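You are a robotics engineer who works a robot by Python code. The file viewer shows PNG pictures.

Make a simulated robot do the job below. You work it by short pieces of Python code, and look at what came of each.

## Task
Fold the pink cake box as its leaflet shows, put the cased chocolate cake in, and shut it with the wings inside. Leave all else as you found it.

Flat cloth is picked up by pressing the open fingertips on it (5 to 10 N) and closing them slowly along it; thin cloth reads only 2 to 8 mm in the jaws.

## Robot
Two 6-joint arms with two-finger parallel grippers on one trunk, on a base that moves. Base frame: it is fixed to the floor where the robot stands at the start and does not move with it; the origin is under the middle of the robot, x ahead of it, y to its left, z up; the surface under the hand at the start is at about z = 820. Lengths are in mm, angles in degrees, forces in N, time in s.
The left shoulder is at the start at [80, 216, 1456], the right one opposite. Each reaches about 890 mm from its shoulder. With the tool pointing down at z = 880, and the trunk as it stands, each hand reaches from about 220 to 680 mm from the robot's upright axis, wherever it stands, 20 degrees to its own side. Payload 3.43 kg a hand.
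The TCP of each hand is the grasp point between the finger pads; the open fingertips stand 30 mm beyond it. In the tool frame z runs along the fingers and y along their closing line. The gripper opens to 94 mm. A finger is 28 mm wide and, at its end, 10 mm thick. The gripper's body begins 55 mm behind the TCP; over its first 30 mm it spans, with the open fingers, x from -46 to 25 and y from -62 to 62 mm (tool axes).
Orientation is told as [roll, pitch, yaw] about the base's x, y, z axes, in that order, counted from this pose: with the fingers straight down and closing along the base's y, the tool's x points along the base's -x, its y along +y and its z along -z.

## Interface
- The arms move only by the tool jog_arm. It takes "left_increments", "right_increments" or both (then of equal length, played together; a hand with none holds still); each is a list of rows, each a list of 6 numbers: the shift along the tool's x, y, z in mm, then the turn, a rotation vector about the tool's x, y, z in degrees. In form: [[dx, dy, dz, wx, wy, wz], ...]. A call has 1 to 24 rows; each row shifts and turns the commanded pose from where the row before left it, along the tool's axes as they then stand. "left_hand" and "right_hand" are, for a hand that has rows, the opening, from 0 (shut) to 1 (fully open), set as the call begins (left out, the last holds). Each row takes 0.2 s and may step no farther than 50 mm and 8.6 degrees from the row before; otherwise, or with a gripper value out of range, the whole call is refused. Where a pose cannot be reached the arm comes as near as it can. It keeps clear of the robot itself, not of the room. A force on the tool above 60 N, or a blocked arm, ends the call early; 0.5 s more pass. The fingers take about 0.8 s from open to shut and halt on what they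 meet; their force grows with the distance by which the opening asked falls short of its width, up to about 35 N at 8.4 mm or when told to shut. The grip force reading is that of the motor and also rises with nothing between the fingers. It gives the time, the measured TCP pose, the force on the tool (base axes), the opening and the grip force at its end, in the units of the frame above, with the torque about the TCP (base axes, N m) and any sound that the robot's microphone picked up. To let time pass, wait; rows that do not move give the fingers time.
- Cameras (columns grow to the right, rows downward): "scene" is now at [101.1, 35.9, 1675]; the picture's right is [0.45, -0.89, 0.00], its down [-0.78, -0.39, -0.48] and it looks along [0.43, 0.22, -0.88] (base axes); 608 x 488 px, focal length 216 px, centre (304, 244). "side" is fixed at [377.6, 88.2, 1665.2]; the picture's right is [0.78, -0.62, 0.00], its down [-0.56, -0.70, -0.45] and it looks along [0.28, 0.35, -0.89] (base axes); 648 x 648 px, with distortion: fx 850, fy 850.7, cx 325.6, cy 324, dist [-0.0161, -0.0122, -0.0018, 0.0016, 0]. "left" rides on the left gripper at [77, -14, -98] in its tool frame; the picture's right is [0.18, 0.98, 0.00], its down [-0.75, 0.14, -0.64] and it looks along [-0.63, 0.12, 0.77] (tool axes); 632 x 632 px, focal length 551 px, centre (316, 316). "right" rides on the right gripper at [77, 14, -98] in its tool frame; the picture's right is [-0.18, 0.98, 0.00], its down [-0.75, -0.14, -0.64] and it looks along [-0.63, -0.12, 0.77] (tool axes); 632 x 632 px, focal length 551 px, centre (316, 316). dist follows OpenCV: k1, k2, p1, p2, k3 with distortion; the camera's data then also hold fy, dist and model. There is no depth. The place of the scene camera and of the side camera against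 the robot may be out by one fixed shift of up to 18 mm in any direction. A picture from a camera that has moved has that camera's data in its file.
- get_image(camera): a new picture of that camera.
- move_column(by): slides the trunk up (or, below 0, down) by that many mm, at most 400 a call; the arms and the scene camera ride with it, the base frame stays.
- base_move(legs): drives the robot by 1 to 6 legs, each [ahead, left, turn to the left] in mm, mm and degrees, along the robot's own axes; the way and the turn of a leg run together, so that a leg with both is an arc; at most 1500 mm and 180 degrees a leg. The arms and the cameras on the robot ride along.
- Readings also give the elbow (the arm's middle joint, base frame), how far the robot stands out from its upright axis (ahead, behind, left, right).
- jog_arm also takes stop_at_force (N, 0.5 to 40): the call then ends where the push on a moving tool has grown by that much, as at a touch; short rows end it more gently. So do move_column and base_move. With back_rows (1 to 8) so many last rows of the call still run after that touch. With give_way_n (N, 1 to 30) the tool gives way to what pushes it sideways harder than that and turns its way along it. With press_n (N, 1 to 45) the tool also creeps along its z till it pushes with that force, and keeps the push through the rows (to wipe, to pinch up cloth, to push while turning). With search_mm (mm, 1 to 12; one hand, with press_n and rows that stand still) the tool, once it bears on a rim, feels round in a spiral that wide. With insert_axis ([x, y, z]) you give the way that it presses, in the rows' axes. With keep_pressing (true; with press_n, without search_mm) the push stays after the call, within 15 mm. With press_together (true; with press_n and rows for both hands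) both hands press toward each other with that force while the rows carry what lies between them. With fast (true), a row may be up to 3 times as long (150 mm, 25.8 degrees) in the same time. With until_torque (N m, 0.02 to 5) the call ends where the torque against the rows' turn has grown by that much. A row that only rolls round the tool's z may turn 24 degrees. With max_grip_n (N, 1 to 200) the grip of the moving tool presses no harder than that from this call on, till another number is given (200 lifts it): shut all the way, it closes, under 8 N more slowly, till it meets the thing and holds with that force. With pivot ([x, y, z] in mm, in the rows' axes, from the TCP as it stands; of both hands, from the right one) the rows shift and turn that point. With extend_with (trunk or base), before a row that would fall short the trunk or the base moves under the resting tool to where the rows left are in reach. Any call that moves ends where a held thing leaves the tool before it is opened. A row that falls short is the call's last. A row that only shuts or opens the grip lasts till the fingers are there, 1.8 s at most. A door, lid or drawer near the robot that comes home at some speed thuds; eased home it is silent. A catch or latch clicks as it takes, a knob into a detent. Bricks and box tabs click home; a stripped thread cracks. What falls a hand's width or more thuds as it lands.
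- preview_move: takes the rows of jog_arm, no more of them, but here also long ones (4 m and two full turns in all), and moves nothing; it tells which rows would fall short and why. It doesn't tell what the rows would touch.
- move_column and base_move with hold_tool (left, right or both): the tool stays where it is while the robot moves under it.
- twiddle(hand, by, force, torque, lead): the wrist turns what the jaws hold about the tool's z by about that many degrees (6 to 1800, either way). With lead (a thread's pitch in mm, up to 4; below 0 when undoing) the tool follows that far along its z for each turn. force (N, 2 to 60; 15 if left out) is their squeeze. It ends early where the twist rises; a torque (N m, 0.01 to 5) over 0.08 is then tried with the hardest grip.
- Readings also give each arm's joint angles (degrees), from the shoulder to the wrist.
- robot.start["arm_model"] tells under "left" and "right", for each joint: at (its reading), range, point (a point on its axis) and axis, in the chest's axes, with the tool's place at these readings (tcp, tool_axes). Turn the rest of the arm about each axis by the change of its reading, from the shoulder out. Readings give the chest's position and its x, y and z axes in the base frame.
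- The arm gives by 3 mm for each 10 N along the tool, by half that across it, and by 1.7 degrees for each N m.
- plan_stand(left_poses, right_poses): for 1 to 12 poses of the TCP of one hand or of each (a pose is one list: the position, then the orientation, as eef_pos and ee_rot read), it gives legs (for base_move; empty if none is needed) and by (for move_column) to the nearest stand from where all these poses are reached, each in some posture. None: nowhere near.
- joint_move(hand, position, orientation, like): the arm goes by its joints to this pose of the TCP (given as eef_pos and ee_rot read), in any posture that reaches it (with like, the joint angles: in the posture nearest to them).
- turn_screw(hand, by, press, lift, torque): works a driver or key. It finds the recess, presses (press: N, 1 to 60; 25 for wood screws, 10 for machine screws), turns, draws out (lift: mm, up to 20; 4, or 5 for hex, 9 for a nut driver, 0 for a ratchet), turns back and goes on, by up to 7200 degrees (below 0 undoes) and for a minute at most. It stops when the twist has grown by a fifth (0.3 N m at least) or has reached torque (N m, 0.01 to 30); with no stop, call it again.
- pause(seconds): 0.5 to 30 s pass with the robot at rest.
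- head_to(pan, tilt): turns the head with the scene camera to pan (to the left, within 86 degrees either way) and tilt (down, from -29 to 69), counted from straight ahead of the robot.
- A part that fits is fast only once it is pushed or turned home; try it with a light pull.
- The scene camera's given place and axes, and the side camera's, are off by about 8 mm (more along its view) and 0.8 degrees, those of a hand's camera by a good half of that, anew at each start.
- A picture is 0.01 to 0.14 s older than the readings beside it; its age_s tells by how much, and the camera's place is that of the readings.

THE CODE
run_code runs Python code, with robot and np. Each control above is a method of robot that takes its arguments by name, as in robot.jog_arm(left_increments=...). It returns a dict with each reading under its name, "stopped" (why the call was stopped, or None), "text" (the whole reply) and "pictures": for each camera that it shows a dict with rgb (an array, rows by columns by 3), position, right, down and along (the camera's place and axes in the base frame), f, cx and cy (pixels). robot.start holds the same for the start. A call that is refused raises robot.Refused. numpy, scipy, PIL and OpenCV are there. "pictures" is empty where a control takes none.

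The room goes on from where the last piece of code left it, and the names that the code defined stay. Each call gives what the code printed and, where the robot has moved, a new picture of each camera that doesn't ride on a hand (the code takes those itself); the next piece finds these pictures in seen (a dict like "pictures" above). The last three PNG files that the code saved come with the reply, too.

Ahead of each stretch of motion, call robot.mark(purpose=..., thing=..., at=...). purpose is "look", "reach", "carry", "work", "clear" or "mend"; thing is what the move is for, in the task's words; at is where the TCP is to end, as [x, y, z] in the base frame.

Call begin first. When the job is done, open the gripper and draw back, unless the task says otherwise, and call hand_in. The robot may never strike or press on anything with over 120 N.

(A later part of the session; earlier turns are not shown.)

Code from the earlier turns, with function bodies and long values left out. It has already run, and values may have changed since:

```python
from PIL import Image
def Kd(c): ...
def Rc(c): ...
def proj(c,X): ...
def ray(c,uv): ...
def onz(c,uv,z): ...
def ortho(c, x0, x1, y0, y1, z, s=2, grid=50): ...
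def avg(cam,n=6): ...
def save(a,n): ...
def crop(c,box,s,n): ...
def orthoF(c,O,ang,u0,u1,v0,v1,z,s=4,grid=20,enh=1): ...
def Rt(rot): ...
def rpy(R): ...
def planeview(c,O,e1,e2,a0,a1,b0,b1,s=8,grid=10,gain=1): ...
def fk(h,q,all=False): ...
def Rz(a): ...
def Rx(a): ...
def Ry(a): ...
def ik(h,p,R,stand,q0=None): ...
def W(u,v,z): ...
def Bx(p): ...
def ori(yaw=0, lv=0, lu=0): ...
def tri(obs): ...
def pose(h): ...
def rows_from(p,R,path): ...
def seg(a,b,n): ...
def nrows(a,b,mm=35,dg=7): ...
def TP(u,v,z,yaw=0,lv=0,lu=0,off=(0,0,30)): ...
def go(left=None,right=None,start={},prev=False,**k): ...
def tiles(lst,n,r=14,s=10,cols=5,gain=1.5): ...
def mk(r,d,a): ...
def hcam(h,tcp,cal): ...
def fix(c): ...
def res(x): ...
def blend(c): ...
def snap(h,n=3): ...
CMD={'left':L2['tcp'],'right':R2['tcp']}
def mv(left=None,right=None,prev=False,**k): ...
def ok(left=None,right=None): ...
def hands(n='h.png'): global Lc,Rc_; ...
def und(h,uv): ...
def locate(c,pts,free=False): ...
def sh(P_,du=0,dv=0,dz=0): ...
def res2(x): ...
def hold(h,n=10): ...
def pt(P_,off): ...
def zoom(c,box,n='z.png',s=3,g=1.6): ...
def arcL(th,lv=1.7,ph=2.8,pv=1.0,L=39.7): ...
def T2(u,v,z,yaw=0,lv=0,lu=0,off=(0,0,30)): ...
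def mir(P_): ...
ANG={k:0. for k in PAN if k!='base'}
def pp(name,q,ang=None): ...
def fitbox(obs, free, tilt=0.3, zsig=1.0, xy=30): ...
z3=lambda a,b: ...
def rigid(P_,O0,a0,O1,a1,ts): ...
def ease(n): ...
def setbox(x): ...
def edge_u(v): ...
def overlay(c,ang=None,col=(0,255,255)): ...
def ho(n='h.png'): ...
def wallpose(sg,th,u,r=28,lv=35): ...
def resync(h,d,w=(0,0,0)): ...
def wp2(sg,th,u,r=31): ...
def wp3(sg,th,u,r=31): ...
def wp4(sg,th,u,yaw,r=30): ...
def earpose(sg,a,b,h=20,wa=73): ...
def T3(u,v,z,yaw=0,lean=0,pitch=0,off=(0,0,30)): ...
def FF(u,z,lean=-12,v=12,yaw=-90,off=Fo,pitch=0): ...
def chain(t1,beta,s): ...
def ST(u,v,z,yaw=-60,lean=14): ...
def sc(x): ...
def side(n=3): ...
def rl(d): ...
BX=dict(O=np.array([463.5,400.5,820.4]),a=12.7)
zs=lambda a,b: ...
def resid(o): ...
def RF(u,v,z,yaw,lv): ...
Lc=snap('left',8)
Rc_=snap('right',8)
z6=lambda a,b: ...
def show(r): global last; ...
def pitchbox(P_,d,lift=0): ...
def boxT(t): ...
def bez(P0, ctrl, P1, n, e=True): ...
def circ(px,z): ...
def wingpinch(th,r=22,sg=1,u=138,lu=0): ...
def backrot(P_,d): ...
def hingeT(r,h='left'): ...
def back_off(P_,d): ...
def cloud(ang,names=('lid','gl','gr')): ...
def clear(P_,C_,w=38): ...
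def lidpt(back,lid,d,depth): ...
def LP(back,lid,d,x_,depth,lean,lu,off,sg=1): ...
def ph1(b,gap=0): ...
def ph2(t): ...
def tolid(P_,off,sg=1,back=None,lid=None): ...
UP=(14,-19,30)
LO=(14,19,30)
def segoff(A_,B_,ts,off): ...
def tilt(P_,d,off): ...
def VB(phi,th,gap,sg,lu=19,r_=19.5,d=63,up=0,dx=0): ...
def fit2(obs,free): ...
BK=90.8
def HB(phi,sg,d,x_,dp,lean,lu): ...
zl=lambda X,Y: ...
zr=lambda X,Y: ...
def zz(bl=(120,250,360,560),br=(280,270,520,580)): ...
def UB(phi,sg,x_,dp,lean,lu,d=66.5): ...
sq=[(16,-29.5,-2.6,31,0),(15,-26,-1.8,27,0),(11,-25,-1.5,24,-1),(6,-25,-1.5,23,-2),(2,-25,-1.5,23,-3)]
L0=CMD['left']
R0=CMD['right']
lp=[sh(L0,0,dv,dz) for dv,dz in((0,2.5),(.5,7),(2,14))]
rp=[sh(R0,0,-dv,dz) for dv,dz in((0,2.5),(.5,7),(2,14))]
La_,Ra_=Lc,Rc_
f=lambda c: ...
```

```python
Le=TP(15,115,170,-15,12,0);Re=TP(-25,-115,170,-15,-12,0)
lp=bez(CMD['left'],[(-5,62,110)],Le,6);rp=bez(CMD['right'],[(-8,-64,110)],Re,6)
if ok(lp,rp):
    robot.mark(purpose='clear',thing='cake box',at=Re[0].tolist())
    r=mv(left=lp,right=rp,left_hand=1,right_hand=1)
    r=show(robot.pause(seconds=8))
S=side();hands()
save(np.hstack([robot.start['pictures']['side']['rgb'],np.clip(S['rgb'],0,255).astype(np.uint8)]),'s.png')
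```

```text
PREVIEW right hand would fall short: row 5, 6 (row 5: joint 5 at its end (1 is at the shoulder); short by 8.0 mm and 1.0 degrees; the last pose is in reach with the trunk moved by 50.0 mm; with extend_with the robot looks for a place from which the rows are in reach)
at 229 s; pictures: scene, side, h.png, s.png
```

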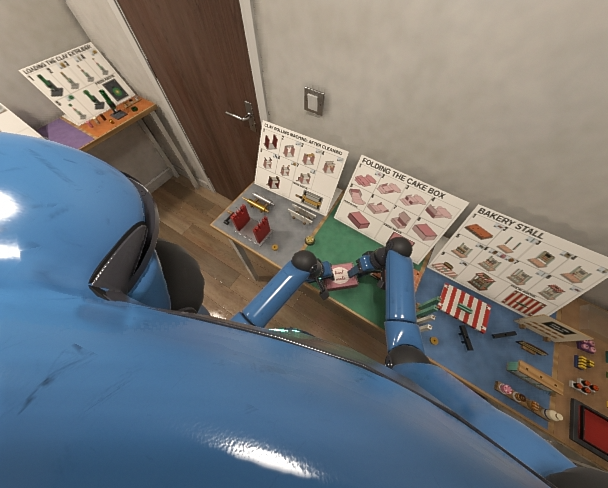

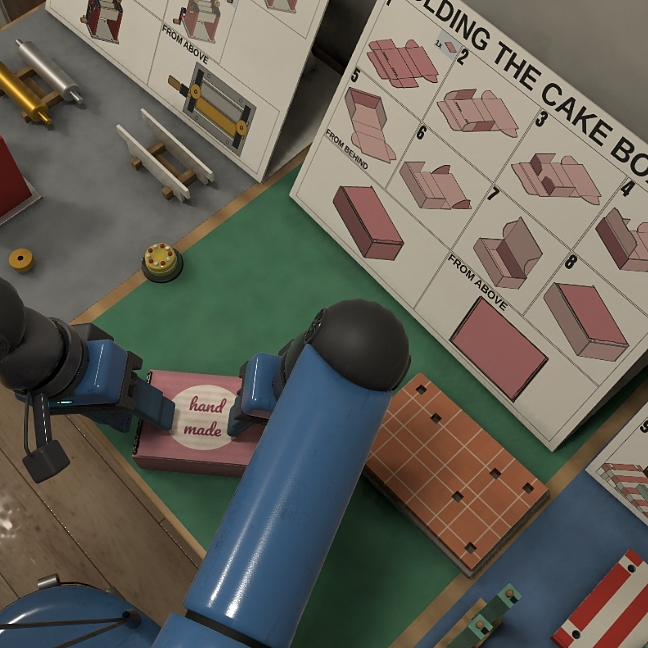

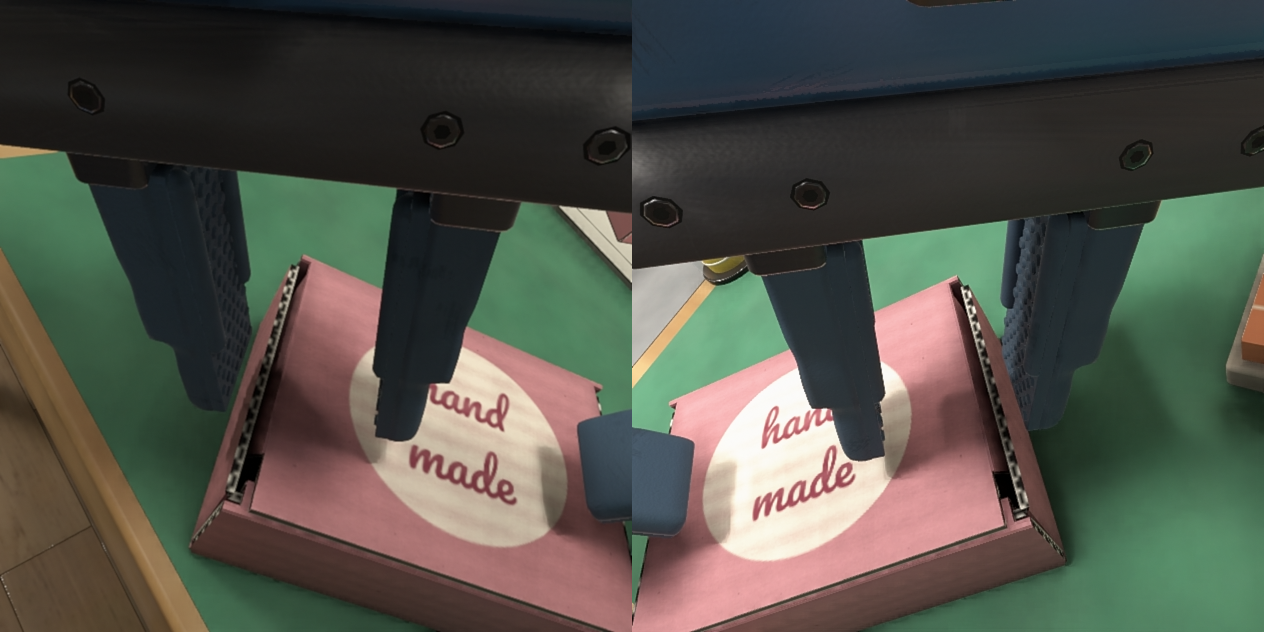

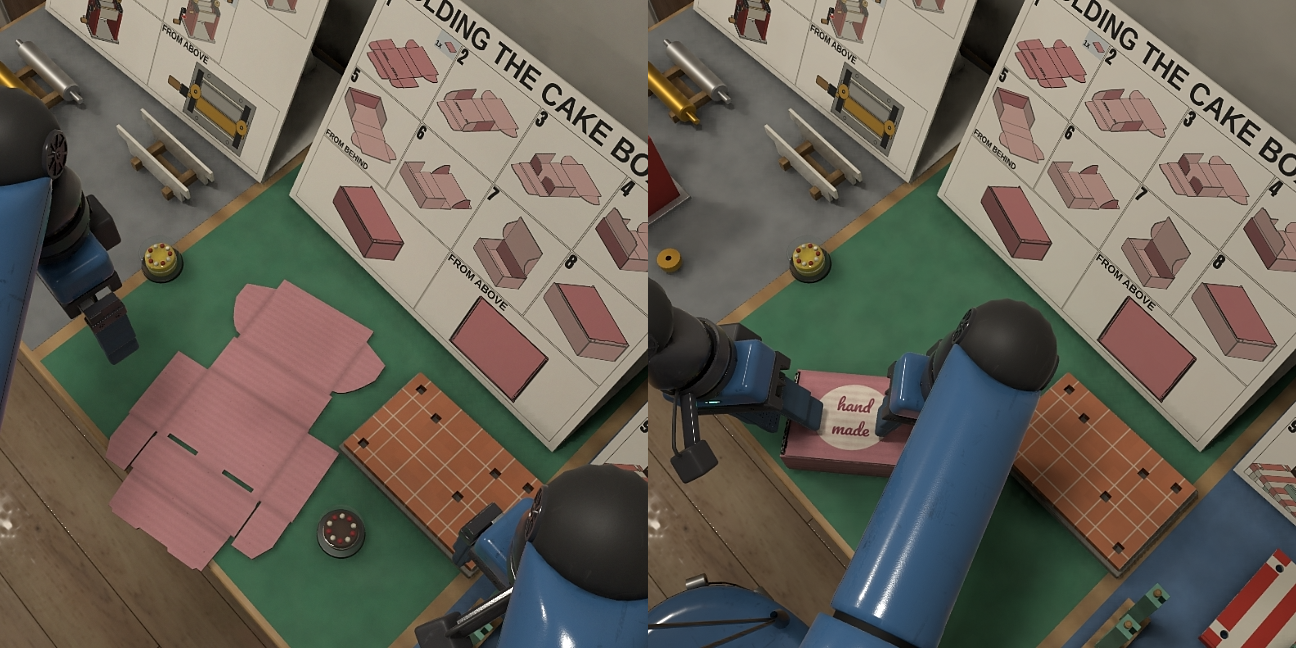

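```python
S0=dict(S,rgb=robot.start['pictures']['side']['rgb'])
old=dict(ANG);ANG.update({k:0 for k in ANG})
o=[(S0,'lid',(181,60.5),(285,280)),(S0,'lid',(181,-60.5),(373,331)),(S0,'wl',(43,105),(179,352)),(S0,'wr',(43,-105),(338,451)),(S0,'front',(-87,66),(110,501)),(S0,'gr',(153,-92.5),(384,366))]
x=fitbox(o,[],xy=1000,tilt=.05,zsig=.1);ANG.update(old)
print('first place',W(x[0],x[1],0).round(1),BX['a']+x[3],'now',BX)
```

```text
pose [ -7.79 -23.39   0.07 -26.23  -0.01  -0.05] {} rms 8.44
first place [485.5 374.  820.4] 19.69427951194662 now {'O': array([474.13473179, 395.85438061, 820.4       ]), 'a': np.float64(45.92281081351768)}
at 229 s; pictures: none, as the robot has not moved
```

```python
old=dict(ANG);ANG.update({k:0 for k in ANG})
o[4]=(S0,'inner',(-131.5,59.5),(110,508))
x=fitbox(o,[],xy=1000,tilt=.05,zsig=.1);ANG.update(old)
print('first place',W(x[0],x[1],0).round(1),BX['a']+x[3])
Le=TP(15,115,160,-15,12,-8);Re=TP(-20,-120,160,-15,-12,-12)
lp=bez(CMD['left'],[(-5,62,110)],Le,6);rp=bez(CMD['right'],[(-8,-64,110)],Re,6)
if ok(lp,rp):
    robot.mark(purpose='clear',thing='cake box',at=Re[0].tolist())
    r=mv(left=lp,right=rp,left_hand=1,right_hand=1)
    r=show(robot.pause(seconds=8))
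S=side();hands()
save(np.hstack([robot.start['pictures']['side']['rgb'],np.clip(S['rgb'],0,255).astype(np.uint8)]),'s.png')
```

```text
pose [  0.97 -24.61  -0.01 -27.94  -0.    -0.  ] {} rms 1.01
first place [492.5 379.4 820.4] 17.979847261868596
PREVIEW every row is in reach
t 230.3 stopped None
   left tip [ 15.4 114.2 161.7] rot [-9.7, -10.9, 31.0] F [-0.4  0.4  0.5] T [ 0.    0.01 -0.01] open 93.6 0.0
   right tip [ -21.8 -120.5  159.8] rot [14.8, -8.4, 31.0] F [-0.  -0.1  0. ] T [ 0.01 -0.03  0.02] open 94.2 0.0
    left meas-cmd [ 0.4 -0.7  1.6] [-0.2 -0.  -0. ]
    right meas-cmd [-1.7 -0.6 -0.2] [ 0.2  0.1 -0.1]
t 238.3 stopped None
   left tip [ 15.2 114.  161.4] rot [-9.7, -10.9, 31.1] F [-0.1 -0.  -0.1] T [ 0.    0.01 -0.01] open 93.6 0.0
   right tip [ -21.8 -120.1  159.6] rot [14.8, -8.4, 31.2] F [-0.  -0.1 -0.1] T [-0.   -0.03 -0.02] open 94.2 0.1
at 238 s; pictures: scene, side, h.png, s.png
```

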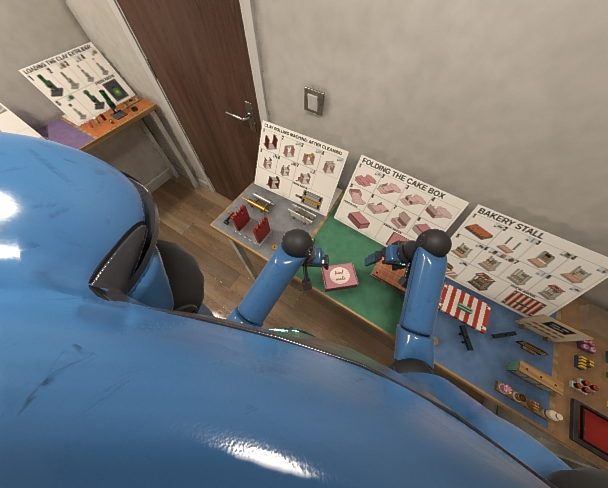

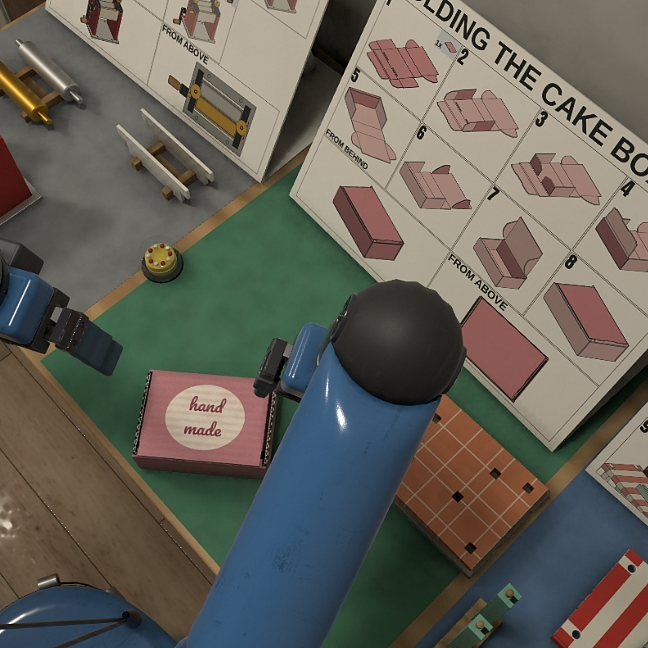

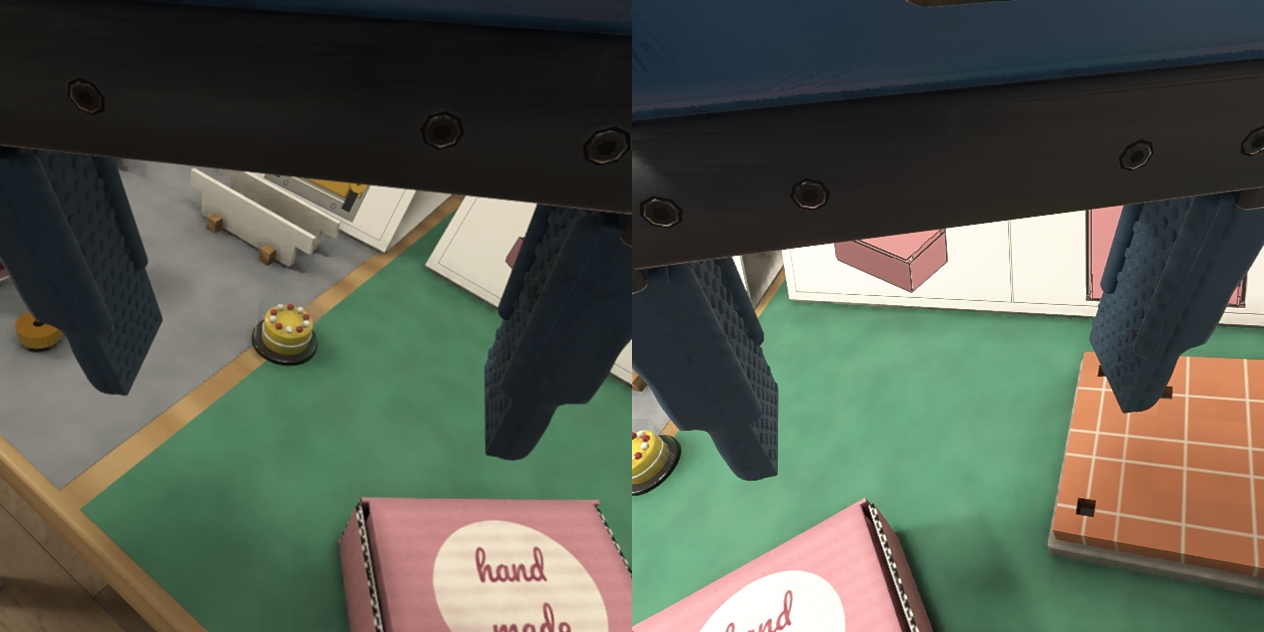

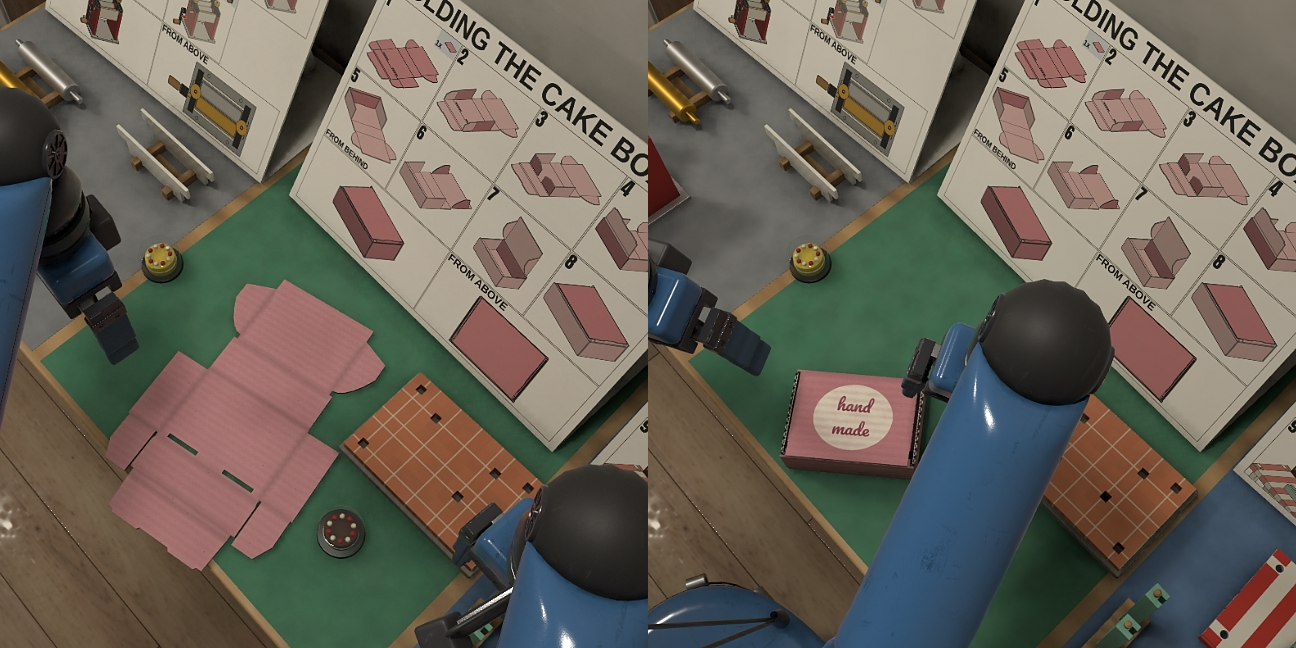

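Request:
hand_in()

```text
Handed in.
```

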